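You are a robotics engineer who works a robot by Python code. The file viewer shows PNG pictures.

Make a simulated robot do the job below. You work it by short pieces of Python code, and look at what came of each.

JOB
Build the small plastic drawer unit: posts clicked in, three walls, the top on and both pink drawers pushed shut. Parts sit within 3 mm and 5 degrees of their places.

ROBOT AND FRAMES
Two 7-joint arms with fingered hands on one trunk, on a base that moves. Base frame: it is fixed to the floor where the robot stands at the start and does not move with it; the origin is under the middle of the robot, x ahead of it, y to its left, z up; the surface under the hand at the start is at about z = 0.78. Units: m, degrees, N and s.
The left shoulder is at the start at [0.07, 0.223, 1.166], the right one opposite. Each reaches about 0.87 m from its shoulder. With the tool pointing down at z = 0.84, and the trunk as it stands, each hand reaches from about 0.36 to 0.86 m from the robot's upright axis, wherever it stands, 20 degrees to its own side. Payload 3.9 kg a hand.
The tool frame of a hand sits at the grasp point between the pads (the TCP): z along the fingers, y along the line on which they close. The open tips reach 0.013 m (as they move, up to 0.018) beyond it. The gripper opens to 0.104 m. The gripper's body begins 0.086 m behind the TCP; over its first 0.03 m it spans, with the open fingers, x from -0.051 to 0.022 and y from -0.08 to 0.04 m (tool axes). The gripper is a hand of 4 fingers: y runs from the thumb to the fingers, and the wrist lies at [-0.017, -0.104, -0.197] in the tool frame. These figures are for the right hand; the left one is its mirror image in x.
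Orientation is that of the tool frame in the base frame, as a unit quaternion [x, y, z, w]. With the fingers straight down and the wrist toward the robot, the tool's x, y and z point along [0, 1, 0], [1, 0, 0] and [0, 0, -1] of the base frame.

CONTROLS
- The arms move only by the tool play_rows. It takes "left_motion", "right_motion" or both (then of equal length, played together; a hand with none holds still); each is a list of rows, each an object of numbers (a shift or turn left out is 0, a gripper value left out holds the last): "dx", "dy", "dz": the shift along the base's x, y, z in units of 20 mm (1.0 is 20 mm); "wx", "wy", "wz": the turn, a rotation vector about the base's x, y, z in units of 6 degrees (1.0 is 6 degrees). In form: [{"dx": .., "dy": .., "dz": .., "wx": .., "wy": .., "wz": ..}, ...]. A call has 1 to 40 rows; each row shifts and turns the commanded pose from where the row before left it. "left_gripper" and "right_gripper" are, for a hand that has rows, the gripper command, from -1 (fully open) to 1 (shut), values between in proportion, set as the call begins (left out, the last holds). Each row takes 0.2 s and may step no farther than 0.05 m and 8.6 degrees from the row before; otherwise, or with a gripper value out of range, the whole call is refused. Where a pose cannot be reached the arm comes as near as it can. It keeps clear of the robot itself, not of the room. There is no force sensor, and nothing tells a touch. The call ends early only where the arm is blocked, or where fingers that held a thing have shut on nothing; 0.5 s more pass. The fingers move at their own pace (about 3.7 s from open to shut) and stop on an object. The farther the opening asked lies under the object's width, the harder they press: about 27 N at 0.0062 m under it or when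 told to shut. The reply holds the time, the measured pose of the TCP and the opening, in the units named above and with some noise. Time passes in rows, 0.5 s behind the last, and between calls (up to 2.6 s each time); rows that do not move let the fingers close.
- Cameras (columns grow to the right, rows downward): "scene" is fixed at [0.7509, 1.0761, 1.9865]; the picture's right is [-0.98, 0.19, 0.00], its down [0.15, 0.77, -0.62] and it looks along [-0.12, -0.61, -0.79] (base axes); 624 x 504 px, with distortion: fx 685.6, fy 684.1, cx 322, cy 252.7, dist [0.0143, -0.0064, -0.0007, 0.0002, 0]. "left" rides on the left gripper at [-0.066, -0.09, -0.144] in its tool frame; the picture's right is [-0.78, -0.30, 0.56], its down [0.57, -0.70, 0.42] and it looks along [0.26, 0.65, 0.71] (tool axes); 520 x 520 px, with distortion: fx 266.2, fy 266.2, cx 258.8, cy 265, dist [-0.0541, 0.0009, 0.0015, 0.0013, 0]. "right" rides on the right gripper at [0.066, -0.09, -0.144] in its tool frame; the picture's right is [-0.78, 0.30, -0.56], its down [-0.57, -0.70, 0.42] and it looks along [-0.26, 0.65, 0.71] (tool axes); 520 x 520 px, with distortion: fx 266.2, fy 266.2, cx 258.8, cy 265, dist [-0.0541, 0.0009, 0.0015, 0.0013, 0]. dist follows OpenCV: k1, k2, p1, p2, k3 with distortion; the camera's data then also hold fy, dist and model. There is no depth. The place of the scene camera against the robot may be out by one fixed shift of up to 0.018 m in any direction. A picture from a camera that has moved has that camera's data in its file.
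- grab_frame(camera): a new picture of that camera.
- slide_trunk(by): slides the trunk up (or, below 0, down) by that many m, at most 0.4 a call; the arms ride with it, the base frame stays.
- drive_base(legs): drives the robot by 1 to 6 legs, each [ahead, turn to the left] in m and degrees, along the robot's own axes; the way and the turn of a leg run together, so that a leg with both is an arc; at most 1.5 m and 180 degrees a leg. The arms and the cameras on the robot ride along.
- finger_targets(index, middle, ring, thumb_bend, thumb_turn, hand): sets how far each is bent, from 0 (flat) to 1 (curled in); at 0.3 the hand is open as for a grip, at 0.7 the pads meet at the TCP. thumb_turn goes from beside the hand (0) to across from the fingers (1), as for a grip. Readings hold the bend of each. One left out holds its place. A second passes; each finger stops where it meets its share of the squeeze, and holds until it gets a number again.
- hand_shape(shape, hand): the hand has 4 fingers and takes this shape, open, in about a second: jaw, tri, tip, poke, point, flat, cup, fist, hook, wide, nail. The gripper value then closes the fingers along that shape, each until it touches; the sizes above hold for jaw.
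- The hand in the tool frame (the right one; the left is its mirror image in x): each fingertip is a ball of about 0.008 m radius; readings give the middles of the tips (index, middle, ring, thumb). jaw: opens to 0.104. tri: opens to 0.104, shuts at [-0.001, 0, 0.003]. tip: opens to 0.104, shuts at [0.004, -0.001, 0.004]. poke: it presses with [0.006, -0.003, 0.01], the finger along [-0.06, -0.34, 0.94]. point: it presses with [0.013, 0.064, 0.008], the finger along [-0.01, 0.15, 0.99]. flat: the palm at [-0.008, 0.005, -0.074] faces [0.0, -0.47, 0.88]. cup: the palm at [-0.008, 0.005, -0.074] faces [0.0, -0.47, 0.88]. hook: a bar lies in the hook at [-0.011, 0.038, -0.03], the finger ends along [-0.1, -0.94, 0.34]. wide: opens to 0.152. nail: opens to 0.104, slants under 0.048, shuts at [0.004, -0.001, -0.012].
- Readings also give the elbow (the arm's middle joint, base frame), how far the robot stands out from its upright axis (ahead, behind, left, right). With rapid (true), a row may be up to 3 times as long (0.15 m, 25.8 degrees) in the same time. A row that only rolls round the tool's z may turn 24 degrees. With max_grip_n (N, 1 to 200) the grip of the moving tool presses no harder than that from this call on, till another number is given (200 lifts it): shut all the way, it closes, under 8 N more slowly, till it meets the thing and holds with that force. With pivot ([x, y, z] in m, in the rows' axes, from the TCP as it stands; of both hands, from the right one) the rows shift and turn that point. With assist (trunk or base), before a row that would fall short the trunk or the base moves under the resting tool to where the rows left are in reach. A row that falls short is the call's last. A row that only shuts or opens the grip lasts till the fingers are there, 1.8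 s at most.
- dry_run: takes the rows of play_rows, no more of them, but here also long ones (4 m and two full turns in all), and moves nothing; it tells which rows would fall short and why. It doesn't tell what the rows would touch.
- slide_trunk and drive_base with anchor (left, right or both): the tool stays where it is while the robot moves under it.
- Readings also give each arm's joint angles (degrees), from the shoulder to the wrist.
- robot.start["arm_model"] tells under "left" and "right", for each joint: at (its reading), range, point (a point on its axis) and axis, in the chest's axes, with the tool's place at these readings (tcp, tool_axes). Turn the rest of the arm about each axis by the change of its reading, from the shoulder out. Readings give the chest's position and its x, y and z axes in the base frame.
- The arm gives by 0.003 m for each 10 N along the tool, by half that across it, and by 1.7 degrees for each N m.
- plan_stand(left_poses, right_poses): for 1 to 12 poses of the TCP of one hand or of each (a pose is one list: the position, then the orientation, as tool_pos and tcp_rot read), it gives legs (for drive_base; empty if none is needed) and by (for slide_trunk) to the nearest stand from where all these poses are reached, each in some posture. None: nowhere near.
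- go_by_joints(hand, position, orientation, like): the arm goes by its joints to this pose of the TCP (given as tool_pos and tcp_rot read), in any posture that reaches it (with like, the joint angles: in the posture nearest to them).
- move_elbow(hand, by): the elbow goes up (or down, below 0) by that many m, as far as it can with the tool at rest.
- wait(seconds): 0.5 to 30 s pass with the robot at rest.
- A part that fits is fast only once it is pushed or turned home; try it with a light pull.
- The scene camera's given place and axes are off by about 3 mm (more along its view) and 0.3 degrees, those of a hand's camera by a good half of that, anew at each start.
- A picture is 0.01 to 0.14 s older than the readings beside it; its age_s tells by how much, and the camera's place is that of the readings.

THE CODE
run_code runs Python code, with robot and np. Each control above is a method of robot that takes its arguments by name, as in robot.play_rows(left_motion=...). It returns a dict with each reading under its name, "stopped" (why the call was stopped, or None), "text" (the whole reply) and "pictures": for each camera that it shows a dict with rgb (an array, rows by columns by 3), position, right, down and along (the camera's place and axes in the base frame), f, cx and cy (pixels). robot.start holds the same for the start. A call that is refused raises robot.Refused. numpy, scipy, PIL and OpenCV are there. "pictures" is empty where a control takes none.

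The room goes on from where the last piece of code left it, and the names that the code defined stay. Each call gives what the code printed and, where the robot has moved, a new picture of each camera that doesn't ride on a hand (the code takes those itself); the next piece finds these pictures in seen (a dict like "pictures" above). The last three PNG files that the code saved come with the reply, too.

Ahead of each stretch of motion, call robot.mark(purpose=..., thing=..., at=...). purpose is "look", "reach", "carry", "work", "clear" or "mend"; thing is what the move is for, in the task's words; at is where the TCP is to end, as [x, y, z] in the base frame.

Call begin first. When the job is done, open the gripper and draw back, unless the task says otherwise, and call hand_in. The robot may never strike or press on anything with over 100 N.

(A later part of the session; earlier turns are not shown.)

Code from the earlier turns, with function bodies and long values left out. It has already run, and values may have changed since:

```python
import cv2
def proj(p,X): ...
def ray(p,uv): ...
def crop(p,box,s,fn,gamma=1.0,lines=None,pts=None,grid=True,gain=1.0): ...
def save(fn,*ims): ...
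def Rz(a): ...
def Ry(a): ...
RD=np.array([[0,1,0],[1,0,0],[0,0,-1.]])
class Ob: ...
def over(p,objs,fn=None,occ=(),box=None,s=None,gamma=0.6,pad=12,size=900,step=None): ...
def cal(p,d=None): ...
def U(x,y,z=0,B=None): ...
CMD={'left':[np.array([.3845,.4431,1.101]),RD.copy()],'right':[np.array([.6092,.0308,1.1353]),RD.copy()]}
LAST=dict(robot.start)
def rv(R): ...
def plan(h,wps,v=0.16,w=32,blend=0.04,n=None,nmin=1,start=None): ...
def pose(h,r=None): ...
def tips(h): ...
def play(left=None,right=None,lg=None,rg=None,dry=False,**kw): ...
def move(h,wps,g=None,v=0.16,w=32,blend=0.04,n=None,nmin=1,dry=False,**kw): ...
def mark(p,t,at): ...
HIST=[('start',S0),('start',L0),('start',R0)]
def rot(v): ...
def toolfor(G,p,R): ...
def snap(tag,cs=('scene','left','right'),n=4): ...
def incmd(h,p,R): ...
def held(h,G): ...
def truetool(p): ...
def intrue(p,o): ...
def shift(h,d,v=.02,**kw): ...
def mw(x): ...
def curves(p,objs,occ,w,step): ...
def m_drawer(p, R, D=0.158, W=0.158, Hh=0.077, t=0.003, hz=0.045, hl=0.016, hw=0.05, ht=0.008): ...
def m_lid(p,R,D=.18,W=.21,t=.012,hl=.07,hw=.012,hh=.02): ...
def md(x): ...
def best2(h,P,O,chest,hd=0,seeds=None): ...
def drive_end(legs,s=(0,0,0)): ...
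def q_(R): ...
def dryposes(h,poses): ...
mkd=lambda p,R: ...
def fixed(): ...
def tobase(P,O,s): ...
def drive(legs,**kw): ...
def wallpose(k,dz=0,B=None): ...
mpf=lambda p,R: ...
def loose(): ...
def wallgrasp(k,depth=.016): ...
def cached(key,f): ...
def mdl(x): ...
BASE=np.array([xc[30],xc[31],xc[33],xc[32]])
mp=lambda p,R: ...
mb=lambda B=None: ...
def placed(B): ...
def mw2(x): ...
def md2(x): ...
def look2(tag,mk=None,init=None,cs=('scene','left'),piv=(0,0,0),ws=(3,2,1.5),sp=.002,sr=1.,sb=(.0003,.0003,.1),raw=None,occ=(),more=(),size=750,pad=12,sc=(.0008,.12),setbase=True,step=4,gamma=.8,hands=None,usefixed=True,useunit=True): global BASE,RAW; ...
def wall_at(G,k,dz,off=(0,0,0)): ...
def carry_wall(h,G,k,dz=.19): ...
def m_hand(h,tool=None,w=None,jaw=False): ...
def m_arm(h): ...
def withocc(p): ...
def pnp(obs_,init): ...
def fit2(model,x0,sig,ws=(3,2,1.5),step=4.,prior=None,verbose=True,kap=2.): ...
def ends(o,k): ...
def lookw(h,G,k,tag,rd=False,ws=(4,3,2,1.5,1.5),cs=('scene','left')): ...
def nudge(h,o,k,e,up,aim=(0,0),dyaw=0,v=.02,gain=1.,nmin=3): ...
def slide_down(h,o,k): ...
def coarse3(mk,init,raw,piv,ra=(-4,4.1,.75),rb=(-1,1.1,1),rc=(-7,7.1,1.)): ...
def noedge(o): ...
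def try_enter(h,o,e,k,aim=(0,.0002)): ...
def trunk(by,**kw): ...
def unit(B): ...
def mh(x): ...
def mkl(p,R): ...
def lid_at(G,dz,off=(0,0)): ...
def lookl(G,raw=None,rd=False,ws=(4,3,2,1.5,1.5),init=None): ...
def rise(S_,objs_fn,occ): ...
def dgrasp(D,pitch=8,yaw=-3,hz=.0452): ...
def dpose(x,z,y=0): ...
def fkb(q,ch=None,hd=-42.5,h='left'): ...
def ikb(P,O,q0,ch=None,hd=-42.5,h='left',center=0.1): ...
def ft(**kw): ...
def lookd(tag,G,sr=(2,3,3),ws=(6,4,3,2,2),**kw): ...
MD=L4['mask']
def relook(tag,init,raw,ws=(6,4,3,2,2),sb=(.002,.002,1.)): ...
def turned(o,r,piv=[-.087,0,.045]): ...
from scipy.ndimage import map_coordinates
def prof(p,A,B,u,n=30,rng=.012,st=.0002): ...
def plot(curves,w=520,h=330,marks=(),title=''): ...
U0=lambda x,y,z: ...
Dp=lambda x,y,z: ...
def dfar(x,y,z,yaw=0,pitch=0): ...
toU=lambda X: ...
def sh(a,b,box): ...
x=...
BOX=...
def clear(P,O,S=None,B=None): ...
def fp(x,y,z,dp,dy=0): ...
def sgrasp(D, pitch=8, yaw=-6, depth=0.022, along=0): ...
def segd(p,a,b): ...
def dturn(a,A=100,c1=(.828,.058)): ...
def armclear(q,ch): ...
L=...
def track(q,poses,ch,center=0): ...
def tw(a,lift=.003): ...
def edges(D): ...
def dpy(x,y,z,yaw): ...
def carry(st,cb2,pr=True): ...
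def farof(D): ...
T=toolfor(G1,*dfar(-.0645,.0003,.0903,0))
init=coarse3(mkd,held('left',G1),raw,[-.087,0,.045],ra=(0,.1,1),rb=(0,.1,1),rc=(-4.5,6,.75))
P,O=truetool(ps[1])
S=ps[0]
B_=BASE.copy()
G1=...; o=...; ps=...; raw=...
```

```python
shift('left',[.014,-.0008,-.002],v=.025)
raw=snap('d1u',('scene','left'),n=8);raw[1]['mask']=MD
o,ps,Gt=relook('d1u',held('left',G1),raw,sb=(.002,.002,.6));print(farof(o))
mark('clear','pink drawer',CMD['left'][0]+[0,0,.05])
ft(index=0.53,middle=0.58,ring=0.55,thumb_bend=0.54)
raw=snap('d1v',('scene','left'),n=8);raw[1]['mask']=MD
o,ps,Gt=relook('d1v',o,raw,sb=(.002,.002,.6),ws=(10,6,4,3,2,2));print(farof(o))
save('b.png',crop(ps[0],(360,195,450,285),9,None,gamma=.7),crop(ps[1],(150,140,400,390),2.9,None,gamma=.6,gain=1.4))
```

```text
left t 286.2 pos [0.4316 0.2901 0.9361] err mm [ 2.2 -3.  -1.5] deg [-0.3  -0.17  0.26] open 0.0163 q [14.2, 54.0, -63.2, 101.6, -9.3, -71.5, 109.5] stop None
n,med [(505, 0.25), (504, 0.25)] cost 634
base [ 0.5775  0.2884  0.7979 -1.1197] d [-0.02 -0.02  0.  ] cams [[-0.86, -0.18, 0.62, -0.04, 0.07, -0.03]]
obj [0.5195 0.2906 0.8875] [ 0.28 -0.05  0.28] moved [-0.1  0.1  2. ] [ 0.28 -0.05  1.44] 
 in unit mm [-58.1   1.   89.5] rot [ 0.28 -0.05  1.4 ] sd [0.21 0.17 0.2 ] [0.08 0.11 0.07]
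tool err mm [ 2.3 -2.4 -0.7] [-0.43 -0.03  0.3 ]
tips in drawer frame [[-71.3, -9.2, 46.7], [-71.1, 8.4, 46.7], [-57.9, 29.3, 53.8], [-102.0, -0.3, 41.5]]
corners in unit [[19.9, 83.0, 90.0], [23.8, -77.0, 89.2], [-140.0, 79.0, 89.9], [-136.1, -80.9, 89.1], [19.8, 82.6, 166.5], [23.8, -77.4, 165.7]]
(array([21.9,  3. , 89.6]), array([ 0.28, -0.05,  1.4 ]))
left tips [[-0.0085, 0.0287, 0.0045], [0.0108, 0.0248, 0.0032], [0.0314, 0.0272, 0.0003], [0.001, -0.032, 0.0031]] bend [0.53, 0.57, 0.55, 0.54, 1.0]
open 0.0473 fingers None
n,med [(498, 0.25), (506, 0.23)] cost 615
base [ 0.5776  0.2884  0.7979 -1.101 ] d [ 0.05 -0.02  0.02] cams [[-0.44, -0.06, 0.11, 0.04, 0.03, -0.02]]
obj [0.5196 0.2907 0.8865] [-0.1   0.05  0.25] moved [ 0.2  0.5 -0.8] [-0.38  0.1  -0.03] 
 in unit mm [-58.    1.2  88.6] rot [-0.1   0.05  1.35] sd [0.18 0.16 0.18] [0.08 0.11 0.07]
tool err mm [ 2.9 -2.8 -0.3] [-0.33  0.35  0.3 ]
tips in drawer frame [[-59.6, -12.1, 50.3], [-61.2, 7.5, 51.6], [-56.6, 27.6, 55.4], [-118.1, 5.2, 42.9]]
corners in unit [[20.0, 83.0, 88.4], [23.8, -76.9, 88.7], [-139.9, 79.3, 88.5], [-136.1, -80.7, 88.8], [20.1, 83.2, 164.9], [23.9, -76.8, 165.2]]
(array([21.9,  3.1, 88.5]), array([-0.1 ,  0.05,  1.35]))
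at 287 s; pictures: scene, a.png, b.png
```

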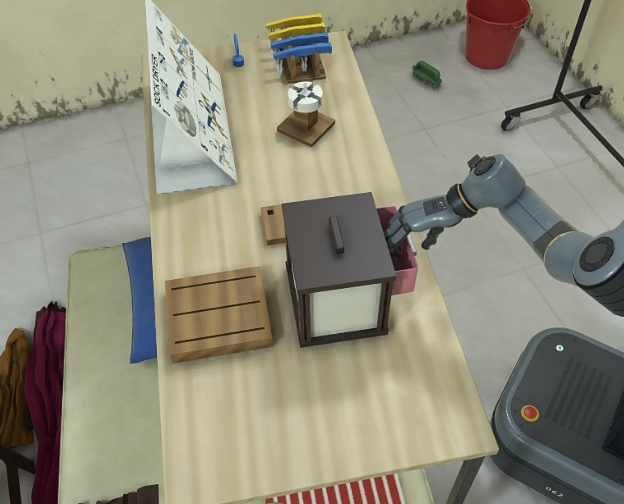

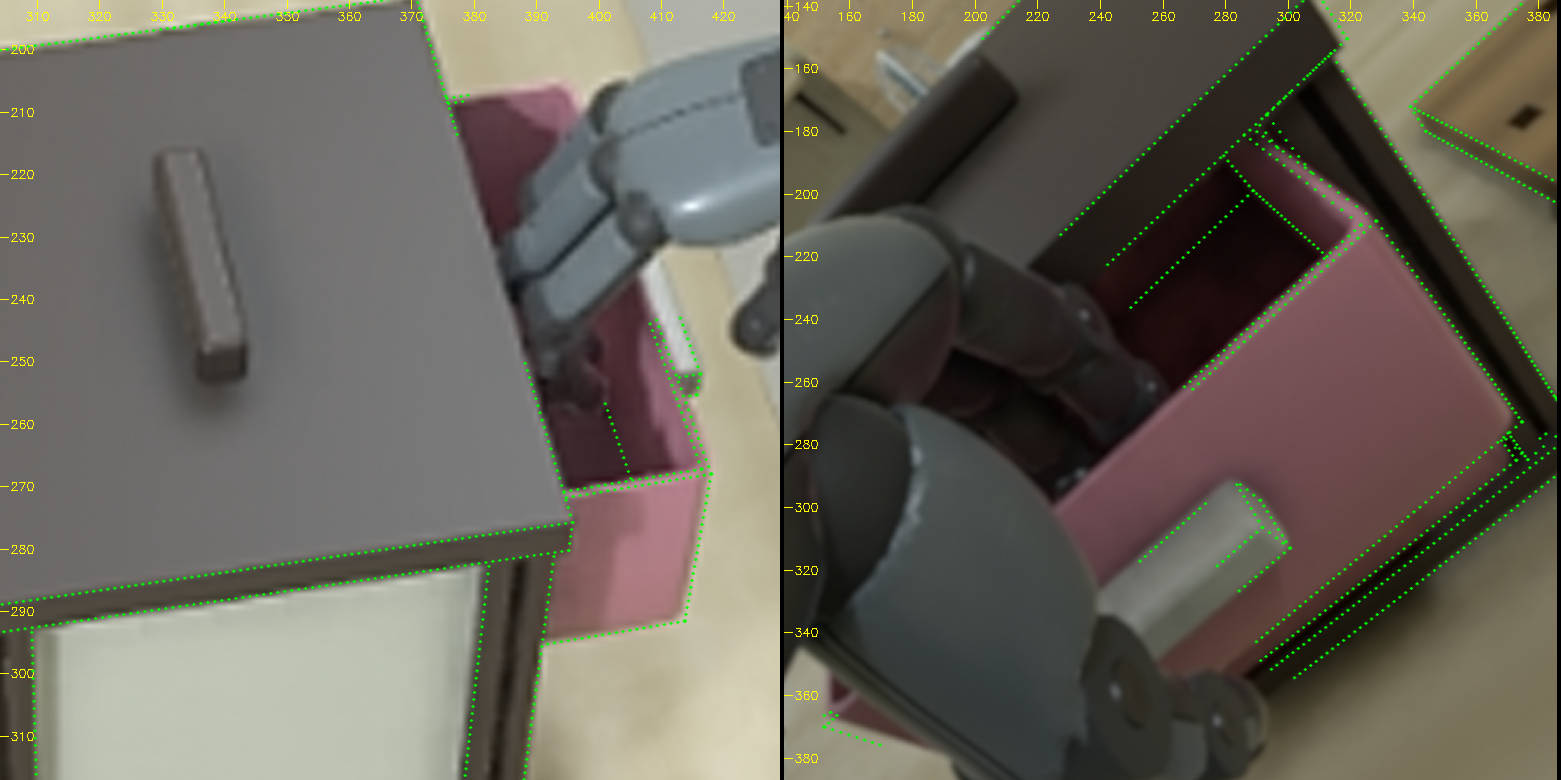

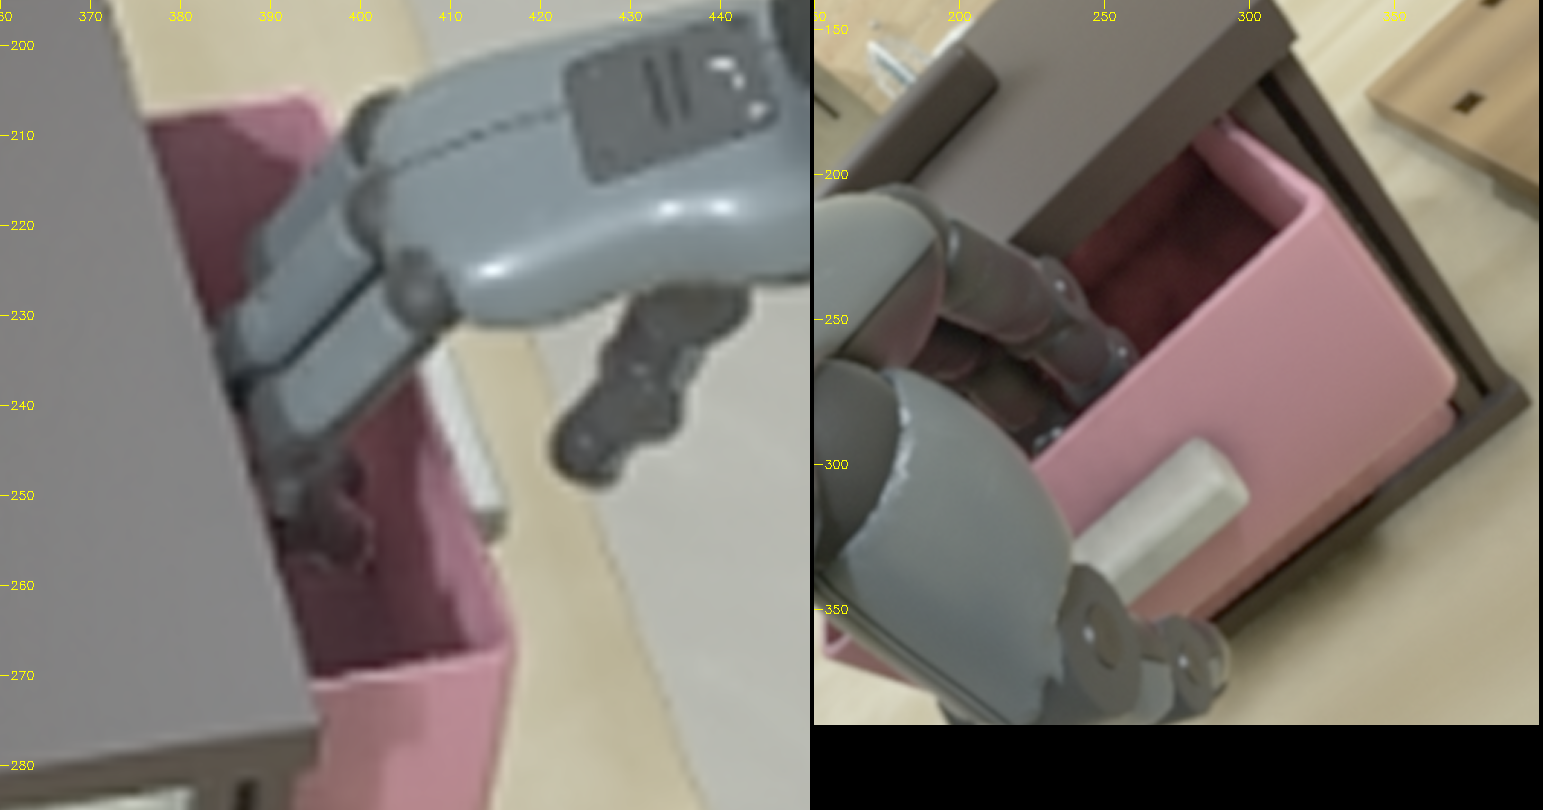

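```python
DU=o;tp=np.array(LAST['left_fingertips']);F=(tp[0]+tp[2])/2;O0=CMD['left'][1]
Pt,Ot=truetool(ps[1]);EP=Pt-CMD['left'][0];ER=Ot@O0.T
print('F now',toU(Pt+Ot@F)*1000)
def pushR(pitch=48,yaw=0):
    O=Ry(-pitch)@RD;l=O@(tp[2]-tp[0]);l/=np.linalg.norm(l);ax=np.cross(l,[0,1,0]);O=cv2.Rodrigues(ax/np.linalg.norm(ax)*np.arcsin(np.linalg.norm(ax)))[0]@O
    return Rz(BASE[3]+yaw)@O
OP=pushR();print(rv(Rz(-BASE[3])@OP@RD.T),((tp-F)@OP.T@Rz(BASE[3])*1000).round(1))
from scipy.spatial.transform import Rotation as Ro
def mix(t): return rot(rv(OP@O0.T)*t)@O0
def fq(x,y,z,t): O=mix(t);return U(x,y,z)-O@F-EP*(1-t)-np.array([.001,0,0])*t,O
wps=[fq(-.1205,.006,.147,.05),fq(-.122,.004,.183,.28),fq(-.162,0,.183,.72),fq(-.176,-.001,.152,1),fq(-.169,-.001,.133,1)]
pl=plan('left',wps,v=.075,w=24,blend=.012);cn=np.array(LAST['chest position']);qs=track(LAST['left_joint angles'],pl,cn)
B2=dict(top=BOX['top'],wall=[[-.138,-.08,.088],[-.1357,.08,.165]],tab=[[-.1536,-.025,.128],[-.138,.024,.139]])
S2=np.array([list(t)+[.008] for t in tp]+[[.011,.048,-.036,.01],[.032,.043,-.031,.01],[.011,.037,-.008,.009],[.032,.035,-.008,.009],[0,-.04,-.02,.011],[0,-.045,-.05,.014]])
for i,((P,O),q) in enumerate(zip(pl,qs)): print((toU(P+O@F)*1000).round(),q.round(),clear(P+EP*(1-i/len(pl)),O,S2,B2))
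end=fq(-.108,-.001,.133,1);print(clear(*end,S2,dict(top=BOX['top'],tab=BOX['tab'])),track(qs[-1],plan('left',[end],start=pl[-1],v=.03),cn)[-1].round())
play(left=pl+[end],dry=True)
```

```text
F now [-116.2952    7.6027  141.4749]
[ -4.7521 -47.9492  -4.5339] [[  0.  -20.1  -0. ]
 [ -1.6  -0.6  -2.8]
 [ -0.   20.1   0. ]
 [-40.6  -8.2 -44.6]]
[-122.    9.  145.] [ 14.  54. -64. 103. -11. -72. 110.] {'top': 6, 'wall': 6, 'tab': 9}
[-124.    8.  157.] [ 13.  54. -64. 104. -15. -74. 112.] {'top': 13, 'wall': 4, 'tab': 14}
[-124.    7.  174.] [ 13.  55. -64. 105. -19. -77. 114.] {'top': 17, 'wall': 5, 'tab': 22}
[-131.    5.  182.] [ 12.  54. -66. 105. -25. -80. 116.] {'top': 25, 'wall': 8, 'tab': 28}
[-140.    4.  183.] [ 11.  52. -68. 102. -32. -82. 120.] {'top': 36, 'wall': 8, 'tab': 34}
[-151.    2.  183.] [ 11.  49. -70. 100. -38. -85. 123.] {'top': 48, 'wall': 12, 'tab': 34}
[-160.    1.  182.] [ 11.  47. -72.  96. -43. -88. 126.] {'top': 58, 'wall': 18, 'tab': 33}
[-168.    0.  173.] [ 11.  43. -74.  90. -48. -90. 130.] {'top': 67, 'wall': 22, 'tab': 26}
[-173.   -1.  160.] [ 11.  39. -76.  83. -52. -92. 134.] {'top': 74, 'wall': 26, 'tab': 20}
[-175.   -1.  147.] [ 12.  36. -77.  76. -54. -93. 138.] {'top': 77, 'wall': 28, 'tab': 14}
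[-171.   -1.  136.] [ 12.  35. -77.  73. -54. -92. 139.] {'top': 76, 'wall': 25, 'tab': 9}
[-170.   -1.  133.] [ 12.  34. -78.  72. -54. -92. 140.] {'top': 76, 'wall': 24, 'tab': 8}
{'top': 22, 'tab': 53} [ 16.  37. -76.  67. -51. -85. 142.]
13 every row is in reach
left fingertips at the last pose, as now bent (base frame): [[0.47, 0.267, 0.931], [0.47, 0.287, 0.927], [0.471, 0.308, 0.93], [0.43, 0.28, 0.885]]
at 287 s; pictures: scene
```

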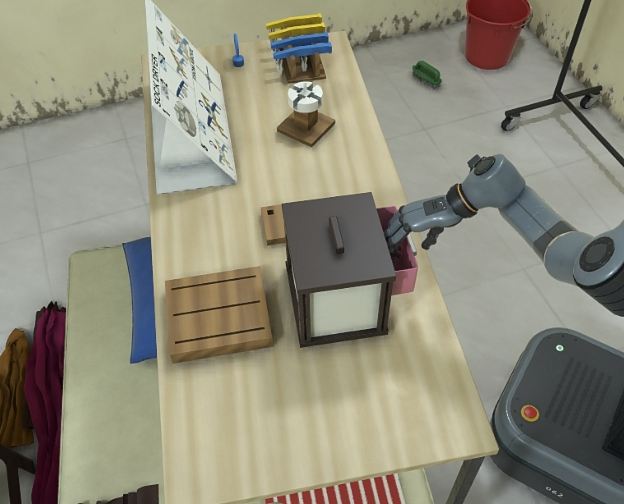

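```python
wps[0]=fq(-.1195,.006,.147,.05);wps[1]=fq(-.120,.004,.184,.28)
mark('reach','pink drawer',wps[-1][0])
move('left',wps,v=.07,w=24,blend=.012)
ft(middle=0.66)
raw=snap('d1w',('scene','left'),n=8);raw[1]['mask']=MD
def lookup(tag,init,raw,sb=(.001,.001,.4),ws=(4,3,2,2),sp=.003):
    init=(np.r_[init[0][:2],BASE[2]+.0883],Rz(rv(init[1])[2]))
    o,ps=look2(tag,mkd,init,raw=raw,piv=[-.087,0,.045],sp=[sp,.002,.0005],sr=[.05,.05,2],size=780,ws=ws,sb=sb,sc=(.002,.3),hands=lambda q:[] if q['name']!='scene' else [m_f()])
    Gt=intrue(ps[1],o);tp=np.array(raw[1]['tips']);print('tips in drawer frame',((tp-Gt[0])@Gt[1]*1000).round(1).tolist())
    print('front',(toU(o[0]+o[1]@[-.08,0,0])*1000).round(1),'far',farof(o));return o,ps,Gt
def m_f():
    P,O=pose('left');return Ob(P,O,[[[-.022,-.05,-.13],[.05,.04,.013]],[[-.022,.03,-.1],[.045,.058,-.003]]],[])
o,ps,Gt=lookup('d1w',DU,raw)
save('b.png',crop(ps[0],(360,195,470,300),7.5,None,gamma=.7),over(ps[1],unit(BASE)+[mkd(*o)],box=(180,170,440,430),s=2.9,gamma=.6))
```

```text
left t 290.0 pos [0.3879 0.2787 0.9111] err mm [ 2.1 -2.3 -1.1] deg [-0.04 -0.03 -0.22] open 0.0448 q [12.7, 34.4, -78.1, 71.6, -53.4, -91.3, 139.8] stop None
left tips [[-0.0085, 0.0287, 0.0045], [0.0107, 0.0141, 0.0037], [0.0312, 0.0274, 0.0], [-0.0003, -0.03, 0.0033]] bend [0.53, 0.65, 0.55, 0.54, 1.0]
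open 0.0447 fingers None
n,med [(550, 0.25), (473, 0.37)] cost 730
base [ 0.5775  0.2884  0.7979 -1.2017] d [-0.06 -0.03 -0.1 ] cams [[1.08, 0.11, 0.44, -0.07, -0.09, -0.14]]
obj [0.5174 0.2884 0.8864] [-0.05  0.03 -1.63] moved [-2.1  0.6  0.2] [-0.05  0.03 -1.88] 
 in unit mm [-60.1  -1.2  88.5] rot [-0.05  0.03 -0.43] sd [0.24 0.18 0.12] [0.05 0.05 0.2 ]
tool err mm [ 1.6 -1.4 -1. ] [-0.11  0.04 -0.01]
tips in drawer frame [[-108.0, -22.4, 43.4], [-116.5, -2.7, 32.2], [-108.4, 17.6, 43.7], [-147.3, -12.3, 0.2]]
front [-140.1   -0.6   88.5] far (array([19.9, -1.8, 88.5]), array([-0.05,  0.03, -0.43]))
at 291 s; pictures: scene, a.png, b.png
```

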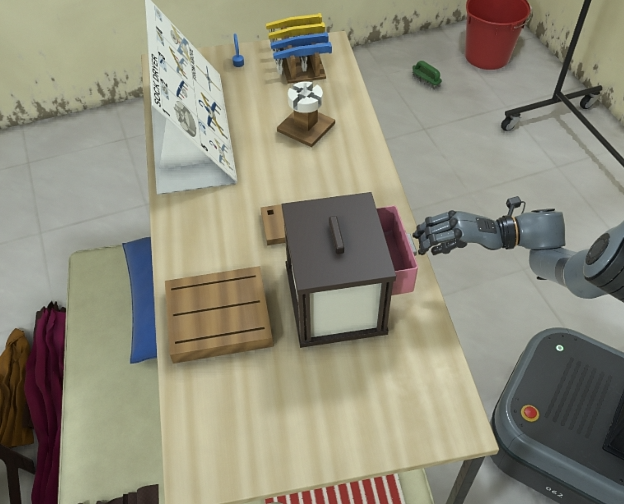

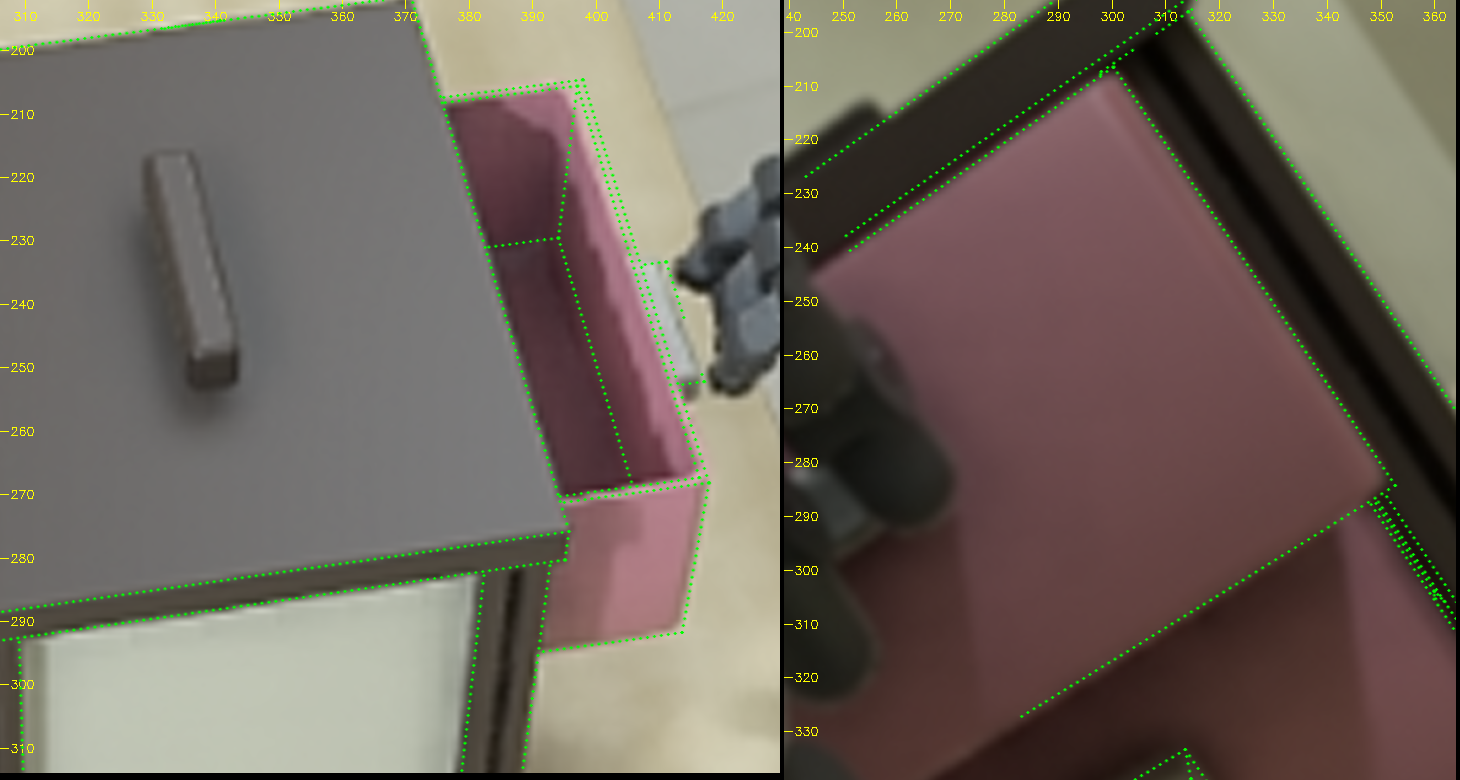

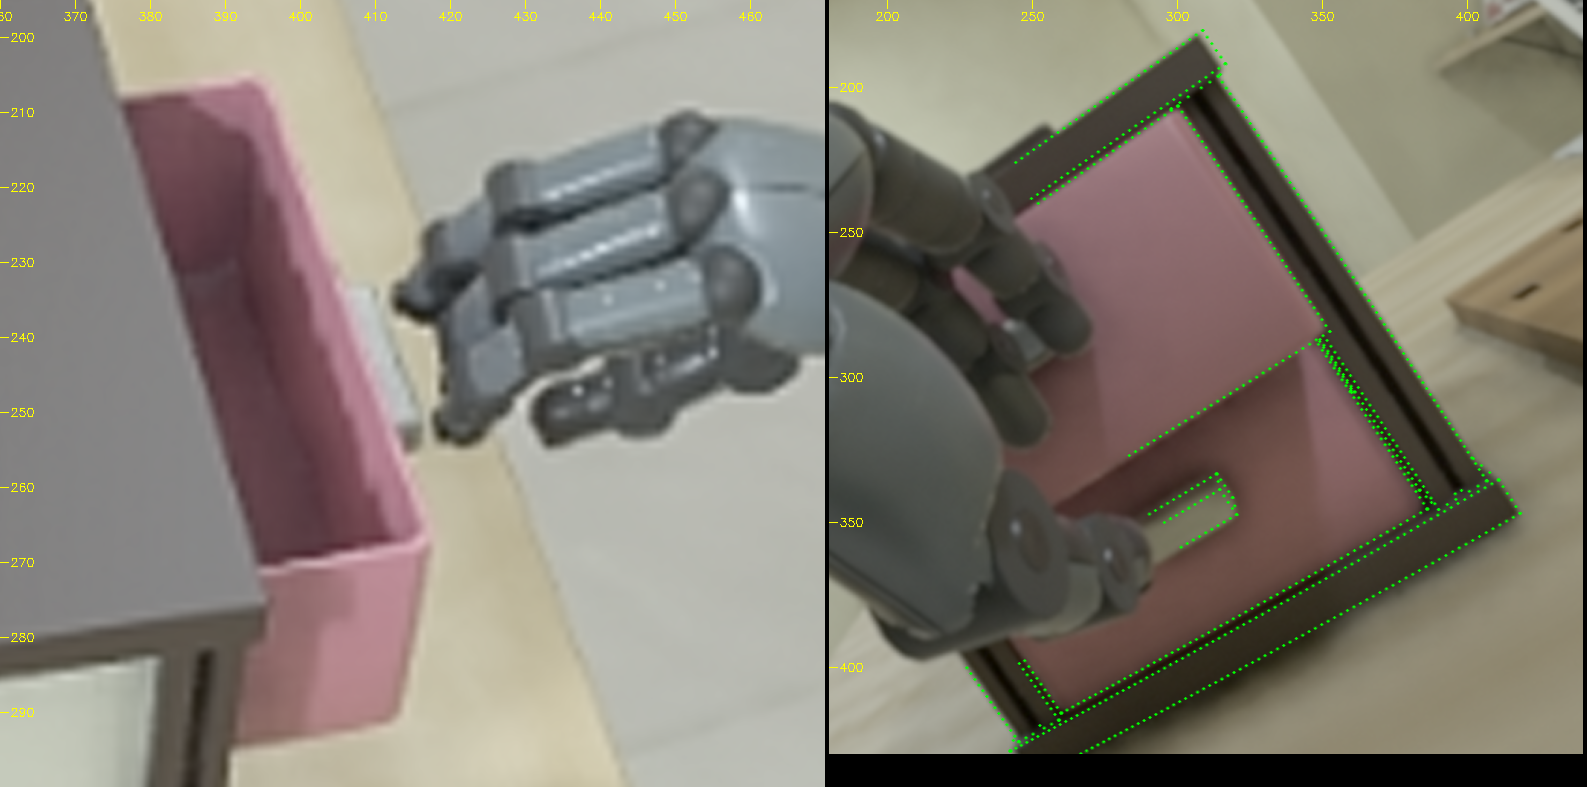

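```python
def rim(p,x0,z=.1648,pr=True):
    im=p['rgb'].astype(float);ch=im[...,0]-im[...,1];s=np.arange(-.012,.012,.0001);out=[]
    for y in np.arange(-.072,.0721,.003):
        X=np.array([U(x0+t,y,z) for t in s]);uv=proj(p,X);c=map_coordinates(ch,[uv[:,1],uv[:,0]],order=1)
        g=np.convolve(np.gradient(c),np.hanning(31),'same');g[:30]=0;g[-30:]=0;i=g.argmax();w=np.maximum(g[max(0,i-25):i+26]-.4*g[i],0);out.append((y,x0+(s[max(0,i-25):i+26]*w).sum()/w.sum(),c[max(0,i-40)]))
    out=np.array(out);tab=(out[:,0]>-.005)&(out[:,0]<.056);k=~tab
    for it in range(3):
        a=np.polyfit(out[k,0],out[k,1],1);r=out[:,1]-np.polyval(a,out[:,0]);k=~tab&(np.abs(r)<max(.0004,2.5*r[k].std()))
    a2=np.polyfit(out[:,0],out[:,1],1)
    if pr: print('front x %.1f yaw %.2f (all %.1f %.2f) n %d sd %.2f'%(a[1]*1000,-np.degrees(a[0]),a2[1]*1000,-np.degrees(a2[0]),k.sum(),r[k].std()*1000))
    return a[1],-np.degrees(a[0])
BASE=np.array([0.57755,0.2884,0.7979,-1.14])
for tg,x0 in (('d1t',-.1525),('d1u',-.138),('d1v',-.138),('d1w',-.138)):
    print(tg,end=' ');rim(cal([p for t,p in HIST if t==tg and p['name']=='scene'][0]),x0)
S=cal(snap('d1w2',('scene',),n=16)[0]);rim(S,-.138)
P,O=truetool(ps[1]);print((toU(P+np.array(LAST['left_fingertips'])@O.T)*1000).round(1))
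crop(S,(385,215,440,270),18,'a.png',gamma=.7,pts=P+np.array(LAST['left_fingertips'])@O.T)
```

```text
d1t code155:5: RuntimeWarning: invalid value encountered in scalar divide
  g=np.convolve(np.gradient(c),np.hanning(31),'same');g[:30]=0;g[-30:]=0;i=g.argmax();w=np.maximum(g[max(0,i-25):i+26]-.4*g[i],0);out.append((y,x0+(s[max(0,i-25):i+26]*w).sum()/w.sum(),c[max(0,i-40)]))
front x -152.1 yaw 1.36 (all nan nan) n 29 sd 5.51
d1u front x -137.9 yaw 1.98 (all nan nan) n 29 sd 5.59
d1v Traceback (most recent call last):
  File "code155", line 14, in <module>
    print(tg,end=' ');rim(cal([p for t,p in HIST if t==tg and p['name']=='scene'][0]),x0)
                      ~~~^^^^^^^^^^^^^^^^^^^^^^^^^^^^^^^^^^^^^^^^^^^^^^^^^^^^^^^^^^^^^^^^
  File "code155", line 8, in rim
    a=np.polyfit(out[k,0],out[k,1],1);r=out[:,1]-np.polyval(a,out[:,0]);k=~tab&(np.abs(r)<max(.0004,2.5*r[k].std()))
TypeError: expected non-empty vector for x
at 291 s; pictures: none, as the robot has not moved
```

```python
def rim(p,x0,z=.1648,pr=True):
    im=p['rgb'].astype(float);ch=im[...,0]-im[...,1];s=np.arange(-.012,.012,.0001);out=[]
    for y in np.arange(-.072,.0721,.003):
        X=np.array([U(x0+t,y,z) for t in s]);uv=proj(p,X);c=map_coordinates(ch,[uv[:,1],uv[:,0]],order=1)
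        g=np.convolve(np.gradient(c),np.hanning(31),'same');g[:30]=0;g[-30:]=0;i=g.argmax()
        if c.max()-c[:20].mean()<35: continue
        w=np.maximum(g[max(0,i-25):i+26]-.4*g[i],0);out.append((y,x0+(s[max(0,i-25):i+26]*w).sum()/w.sum()))
    out=np.array(out);k=np.abs(out[:,1]-np.median(out[:,1]))<.005
    for it in range(4):
        a=np.polyfit(out[k,0],out[k,1],1);r=out[:,1]-np.polyval(a,out[:,0]);k=np.abs(r)<max(.0003,2.2*r[k].std())
    if pr: print('front x %.1f yaw %.2f n %d sd %.2f y %.0f..%.0f'%(a[1]*1000,-np.degrees(a[0]),k.sum(),r[k].std()*1000,out[k,0].min()*1000,out[k,0].max()*1000))
    return a[1],-np.degrees(a[0])
for tg,x0 in (('d1r',-.2247),('d1s',-.2167),('d1t',-.1525),('d1u',-.138),('d1v',-.138),('d1w',-.138)):
    print(tg,end=' ');rim(cal([p for t,p in HIST if t==tg and p['name']=='scene'][0]),x0)
S=cal(snap('d1w2',('scene',),n=16)[0]);rim(S,-.138)
P,O=truetool(ps[1]);print((toU(P+np.array(LAST['left_fingertips'])@O.T)*1000).round(1))
crop(S,(385,215,440,270),18,'a.png',gamma=.7,pts=P+np.array(LAST['left_fingertips'])@O.T)
```

```text
d1r front x -226.7 yaw 0.15 n 17 sd 0.19 y -72..72
d1s front x -218.5 yaw 0.66 n 21 sd 0.25 y -72..72
d1t front x -153.6 yaw 0.32 n 13 sd 0.17 y -72..72
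d1u front x -138.9 yaw 1.64 n 12 sd 0.12 y -72..72
d1v front x -138.5 yaw 1.56 n 16 sd 0.17 y -72..72
d1w front x -138.6 yaw 1.49 n 48 sd 0.16 y -72..72
front x -138.6 yaw 1.50 n 48 sd 0.17 y -72..72
[[-168.3  -22.6  132. ]
 [-176.7   -2.9  120.8]
 [-168.4   17.4  132.3]
 [-207.5  -12.2   88.8]]
at 291 s; pictures: a.png
```

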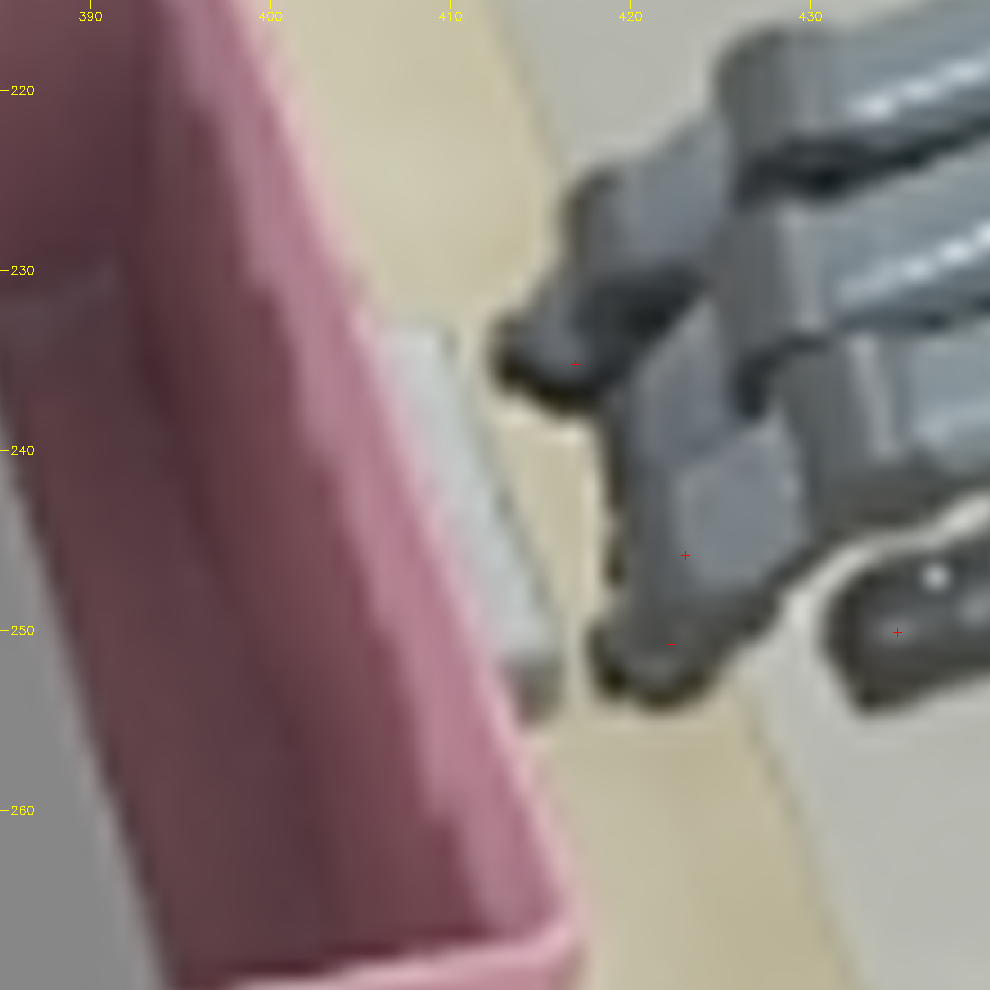

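```python
P0=CMD['left'][0].copy();Ru=Rz(BASE[3])
mark('work','pink drawer',P0+Ru@[.060,.0013,.001])
move('left',[P0+Ru@[.005,.0013,.001],P0+Ru@[.038,.0013,.001]],v=.03,blend=.002);tips('left')
raw=snap('d1x',('scene','left'),n=8);raw[1]['mask']=MD
_,ps=look2('d1x',None,None,raw=raw[:1],sb=(.001,.001,.4),more=[mkd(*dpose(-.027,.0883))])
x,yaw=rim(ps[0],-.107)
L=cal(raw[1]);P,O=truetool(L);print((toU(P+np.array(LAST['left_fingertips'])@O.T)*1000).round(1))
save('a.png',crop(ps[0],(365,200,440,300),8,None,gamma=.7),over(L,unit(BASE)+[mkd(*dpy(x+.0806,-.0005,.0883,yaw))],box=(180,170,440,430),s=3.1,gamma=.6))
```

```text
left t 293.0 pos [0.4261 0.28   0.9125] err mm [ 2.3 -1.5 -0.7] deg [ 0.04  0.04 -0.19] open 0.0445 q [14.5, 36.0, -76.4, 69.1, -52.2, -86.9, 141.0] stop None
left tips [[-0.0085, 0.0287, 0.0045], [0.0107, 0.0141, 0.0037], [0.0318, 0.027, 0.0003], [-0.0003, -0.03, 0.0033]] bend [0.53, 0.66, 0.55, 0.55, 1.0]
n,med [(511, 0.23)] cost 450
base [ 0.5773  0.2886  0.7979 -1.1896] d [-0.22  0.17 -0.05] cams []
Traceback (most recent call last):
  File "code157", line 6, in <module>
    x,yaw=rim(ps[0],-.107)
          ~~~^^^^^^^^^^^^^
  File "code156", line 8, in rim
    out=np.array(out);k=np.abs(out[:,1]-np.median(out[:,1]))<.005
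                               ~~~^^^^^
IndexError: too many indices for array: array is 1-dimensional, but 2 were indexed
at 293 s; pictures: scene, a.png
```

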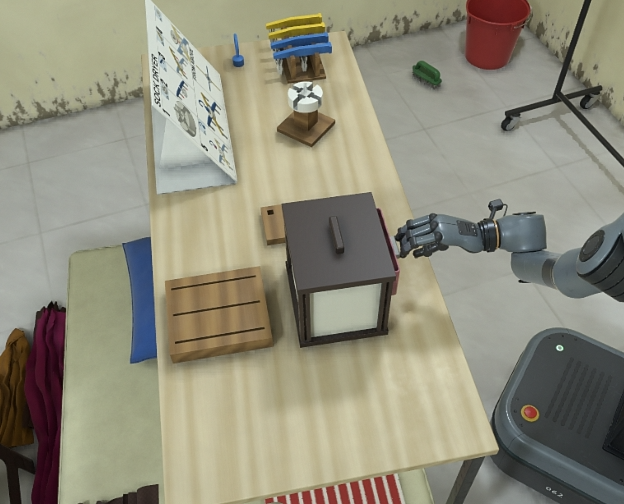

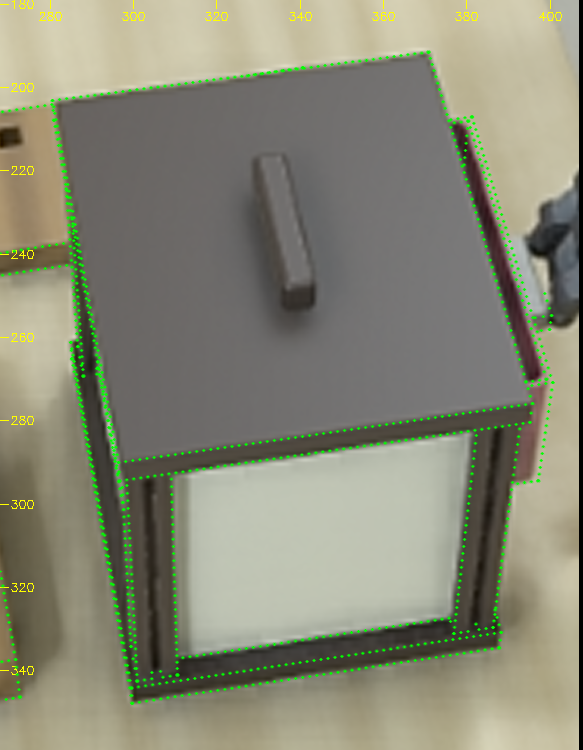

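```python
S=cal(snap('d1x2',('scene',),n=16)[0])
def strip(p,z=.1648):
    im=p['rgb'].astype(float).mean(2);s=np.arange(-.115,-.085,.0001);out=[]
    for y in np.arange(-.070,.0701,.002):
        uv=proj(p,np.array([U(t,y,z) for t in s]));c=map_coordinates(im,[uv[:,1],uv[:,0]],order=3)
        g=np.convolve(np.gradient(c),np.hanning(11),'same');e=[]
        for sg in (-1,1):
            i=(sg*g).argmax();w=np.maximum(sg*g[max(0,i-20):i+21]-.4*sg*g[i],0);e.append((s[max(0,i-20):i+21]*w).sum()/w.sum())
        out.append([y]+e)
    out=np.array(out)
    for j,nm in ((1,'rim inner'),(2,'top edge')):
        k=np.ones(len(out),bool) if j==2 else ~((out[:,0]>-.008)&(out[:,0]<.052))
        a=np.polyfit(out[k,0],out[k,j],1);print(nm,'x %.1f yaw %.2f sd %.2f'%(a[1]*1000,-np.degrees(a[0]),(out[k,j]-np.polyval(a,out[k,0])).std()*1000))
strip(S)
L=cal(raw[1]);P,O=truetool(L);print((toU(P+np.array(LAST['left_fingertips'])@O.T)*1000).round(1))
save('a.png',crop(S,(365,200,440,300),8,None,gamma=.7),crop(L,(180,170,440,430),3.1,None,gamma=.6))
```

```text
rim inner x -102.8 yaw 0.52 sd 0.26
top edge x -97.6 yaw 0.66 sd 5.68
[[-130.1  -21.3  134. ]
 [-138.5   -1.6  122.9]
 [-130.2   19.3  133.8]
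 [-169.3  -10.8   90.8]]
at 293 s; pictures: a.png
```

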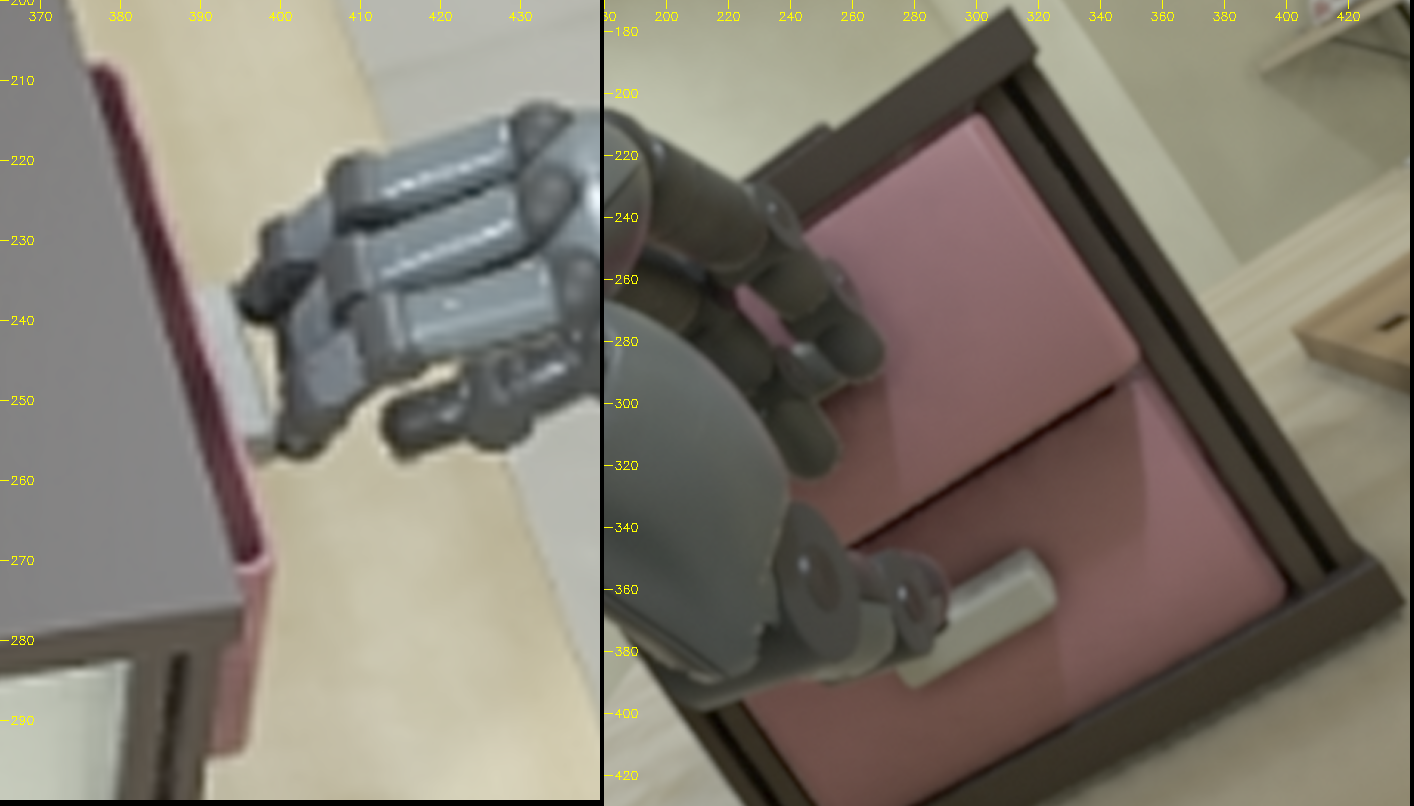

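```python
def edgefit(p,x0,z,sg,ys,rng=.004,ch=lambda im:im.mean(2)):
    im=ch(p['rgb'].astype(float));s=np.arange(x0-rng,x0+rng,.0001);out=[]
    for y in ys:
        uv=proj(p,np.array([U(t,y,z) for t in s]));c=map_coordinates(im,[uv[:,1],uv[:,0]],order=3)
        g=sg*np.convolve(np.gradient(c),np.hanning(11),'same');i=g.argmax();w=np.maximum(g-.4*g[i],0);out.append([y,(s*w).sum()/w.sum()])
    out=np.array(out);a=np.polyfit(out[:,0],out[:,1],1);r=out[:,1]-np.polyval(a,out[:,0]);print('x %.2f yaw %.2f sd %.2f'%(a[1]*1000,-np.degrees(a[0]),r.std()*1000),(out[::5,1]*1000).round(1));return a
ys=np.arange(-.07,.0701,.002)
edgefit(S,-.103,.1648,-1,ys);edgefit(S,-.096,.1648,1,ys);edgefit(S,-.105,.1648,1,ys,ch=lambda im:im[...,0]-im[...,1])
# side edges of the drawer, for its lateral place
def yedge(p,y0,z,xs,sg,ch=lambda im:im.mean(2),rng=.005):
    im=ch(p['rgb'].astype(float));s=np.arange(y0-rng,y0+rng,.0001);c=0
    for x in xs:
        uv=proj(p,np.array([U(x,t,z) for t in s]));c=c+map_coordinates(im,[uv[:,1],uv[:,0]],order=3)
    g=sg*np.gradient(c);w=np.maximum(g-.4*g.max(),0);return round(1000*(s*w).sum()/w.sum(),2)
for tg in ('d1o','d1r','d1t','d1v','d1w2','d1x2'):
    p=cal([p for t,p in HIST if t==tg and p['name']=='scene'][0]);B_=BASE.copy()
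    if tg=='d1o': BASE=np.array([0.5725,0.2936,0.7979,-4.72])
    print(tg,yedge(p,.078,.1648,np.arange(-.1,-.0969,.001),1),yedge(p,-.078,.1648,np.arange(-.1,-.0969,.001),-1),yedge(p,.08,.0883,np.arange(-.1,-.0949,.001),-1,ch=lambda im:im[...,0]-im[...,1]));BASE=B_
```

```text
x -102.88 yaw 0.51 sd 0.29 [-102.6 -102.2 -102.5 -102.7 -102.3 -102.6 -103.  -103.5 -102.6 -103.2 -103.5 -103.  -103.  -103.5 -103.3]
x -95.44 yaw -0.03 sd 0.20 [-95.2 -95.7 -95.9 -95.5 -95.5 -95.5 -95.3 -95.2 -95.4 -95.8 -95.5 -95.2 -95.1 -95.7 -95.5]
x -105.93 yaw 0.42 sd 0.19 [-105.3 -105.5 -105.6 -105.8 -105.7 -106.1 -106.  -105.5 -105.8 -106.1 -105.9 -106.  -106.5 -106.6 -106.5]
d1o 77.53 -81.9 77.21
d1r 81.3 -80.61 79.45
d1t 77.31 -80.0 79.36
d1v 77.71 -78.95 79.73
d1w2 77.69 -78.98 79.69
d1x2 77.56 -78.78 79.62
at 293 s; pictures: none, as the robot has not moved
```

```python
P0,O0=CMD['left'];rt=np.array(LAST['left_fingertips'][2]);X0=P0+O0@rt;O1=Rz(-1.15)@O0
move('left',[(X0+Ru@[.0015,0,0]-O1@rt,O1),(X0+Ru@[.0165,0,0]-O1@rt,O1)],v=.02,w=6,blend=.0005);tips('left')
raw=snap('d1y',('scene','left'),n=8);raw[1]['mask']=MD
_,ps=look2('d1y',None,None,raw=raw[:1],sb=(.002,.002,.6),more=[mkd(*dpose(-.009,.0883))])
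L=cal(raw[1]);P,O=truetool(L);print((toU(P+np.array(LAST['left_fingertips'])@O.T)*1000).round(1))
save('a.png',crop(ps[0],(355,200,430,300),8,None,gamma=.7),over(L,unit(BASE)+[mkd(*dpy(-.009,-.0005,.0883,0))],box=(180,170,440,430),s=3.1,gamma=.6))
```

```text
left t 294.8 pos [0.4417 0.2788 0.9123] err mm [ 2.  -2.8 -0.9] deg [-0.    0.09  0.05] open 0.0445 q [15.3, 37.1, -76.1, 68.2, -52.2, -84.4, 141.9] stop None
left tips [[-0.0085, 0.0287, 0.0045], [0.0107, 0.0141, 0.0037], [0.0318, 0.027, 0.0003], [-0.0003, -0.03, 0.0033]] bend [0.53, 0.66, 0.55, 0.55, 1.0]
n,med [(467, 0.24)] cost 376
base [ 0.5775  0.2886  0.7979 -1.2063] d [ 0.18  0.01 -0.02] cams []
[[-114.4  -22.4  133.3]
 [-122.4   -2.5  122.2]
 [-113.8   18.2  133.2]
 [-153.5  -11.2   90.2]]
at 295 s; pictures: scene, a.png
```

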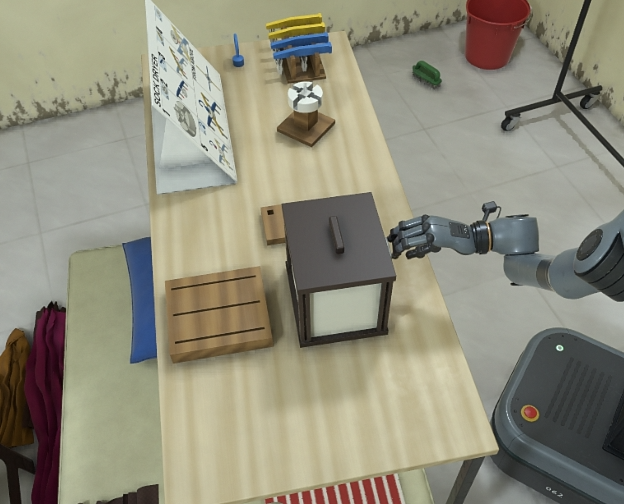

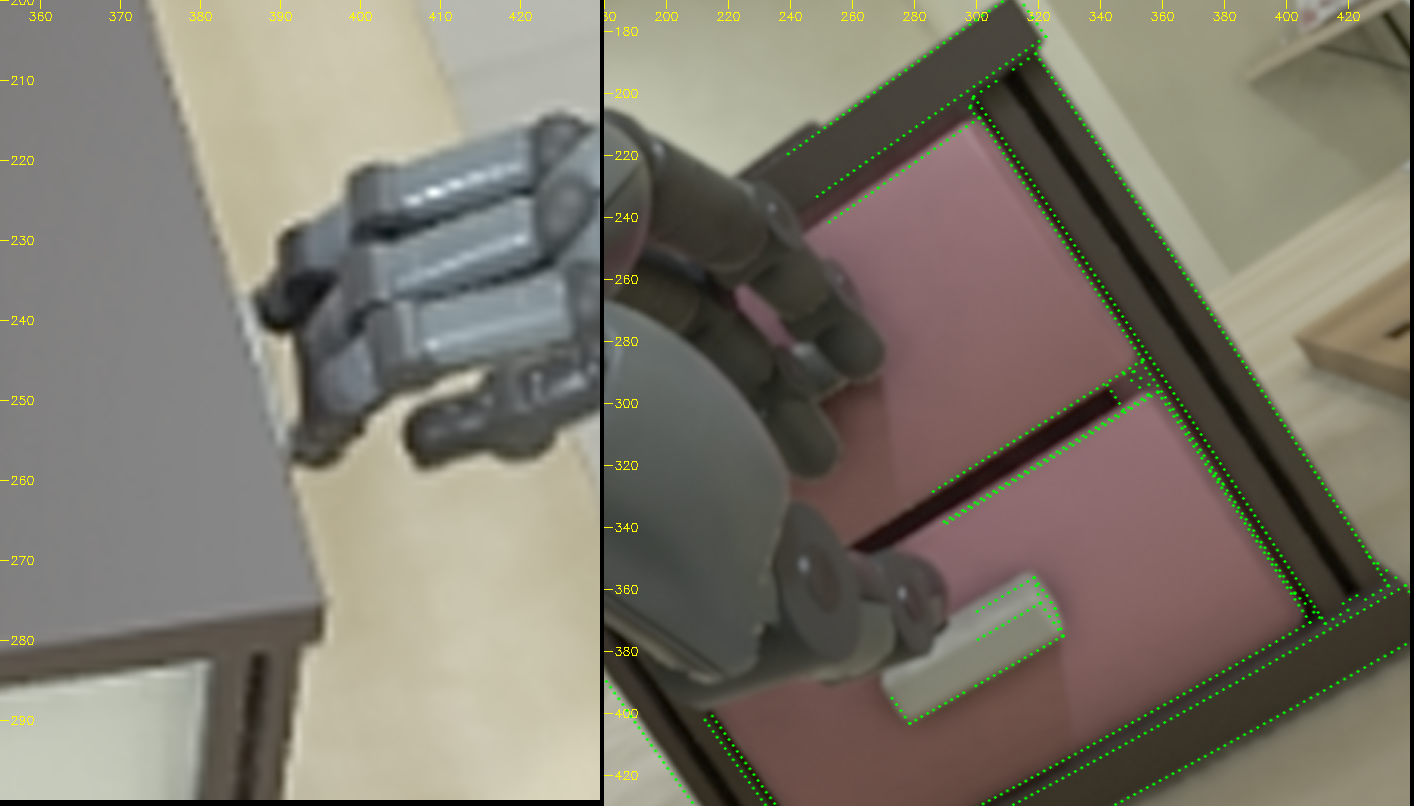

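```python
Sy=ps[0];Ly=L
shift('left',[.007,0,0],v=.015);tips('left')
raw=snap('d1z',('scene','left'),n=8);raw[1]['mask']=MD
_,ps=look2('d1z',None,None,raw=raw[:1],sb=(.002,.002,.6),more=[mkd(*dpose(-.005,.0883))])
L=cal(raw[1]);P,O=truetool(L);print((toU(P+np.array(LAST['left_fingertips'])@O.T)*1000).round(1))
print('unit px',sh(Sy,ps[0],(275,185,372,350)))
save('a.png',crop(ps[0],(355,200,430,300),8,None,gamma=.7),crop(L,(180,170,450,440),3,None,gamma=.6))
```

```text
left t 296.3 pos [0.4468 0.2788 0.9124] err mm [ 0.1 -2.7 -0.8] deg [-0.    0.09  0.05] open 0.0451 q [15.6, 37.3, -75.8, 67.7, -52.1, -83.7, 142.0] stop None
left tips [[-0.0102, 0.0297, 0.0041], [0.0107, 0.0141, 0.0037], [0.0324, 0.028, -0.0001], [0.0004, -0.0286, 0.0025]] bend [0.53, 0.66, 0.55, 0.56, 1.0]
n,med [(465, 0.24)] cost 414
base [ 0.5791  0.2881  0.7979 -1.075 ] d [ 1.6  -0.46  0.13] cams []
[[-110.4  -22.9  135.2]
 [-118.5   -1.3  123. ]
 [-109.3   20.   135. ]
 [-149.1   -9.2   92.5]]
unit px (array([-0.6 , -0.08]), 0.996)
at 296 s; pictures: scene, a.png
```

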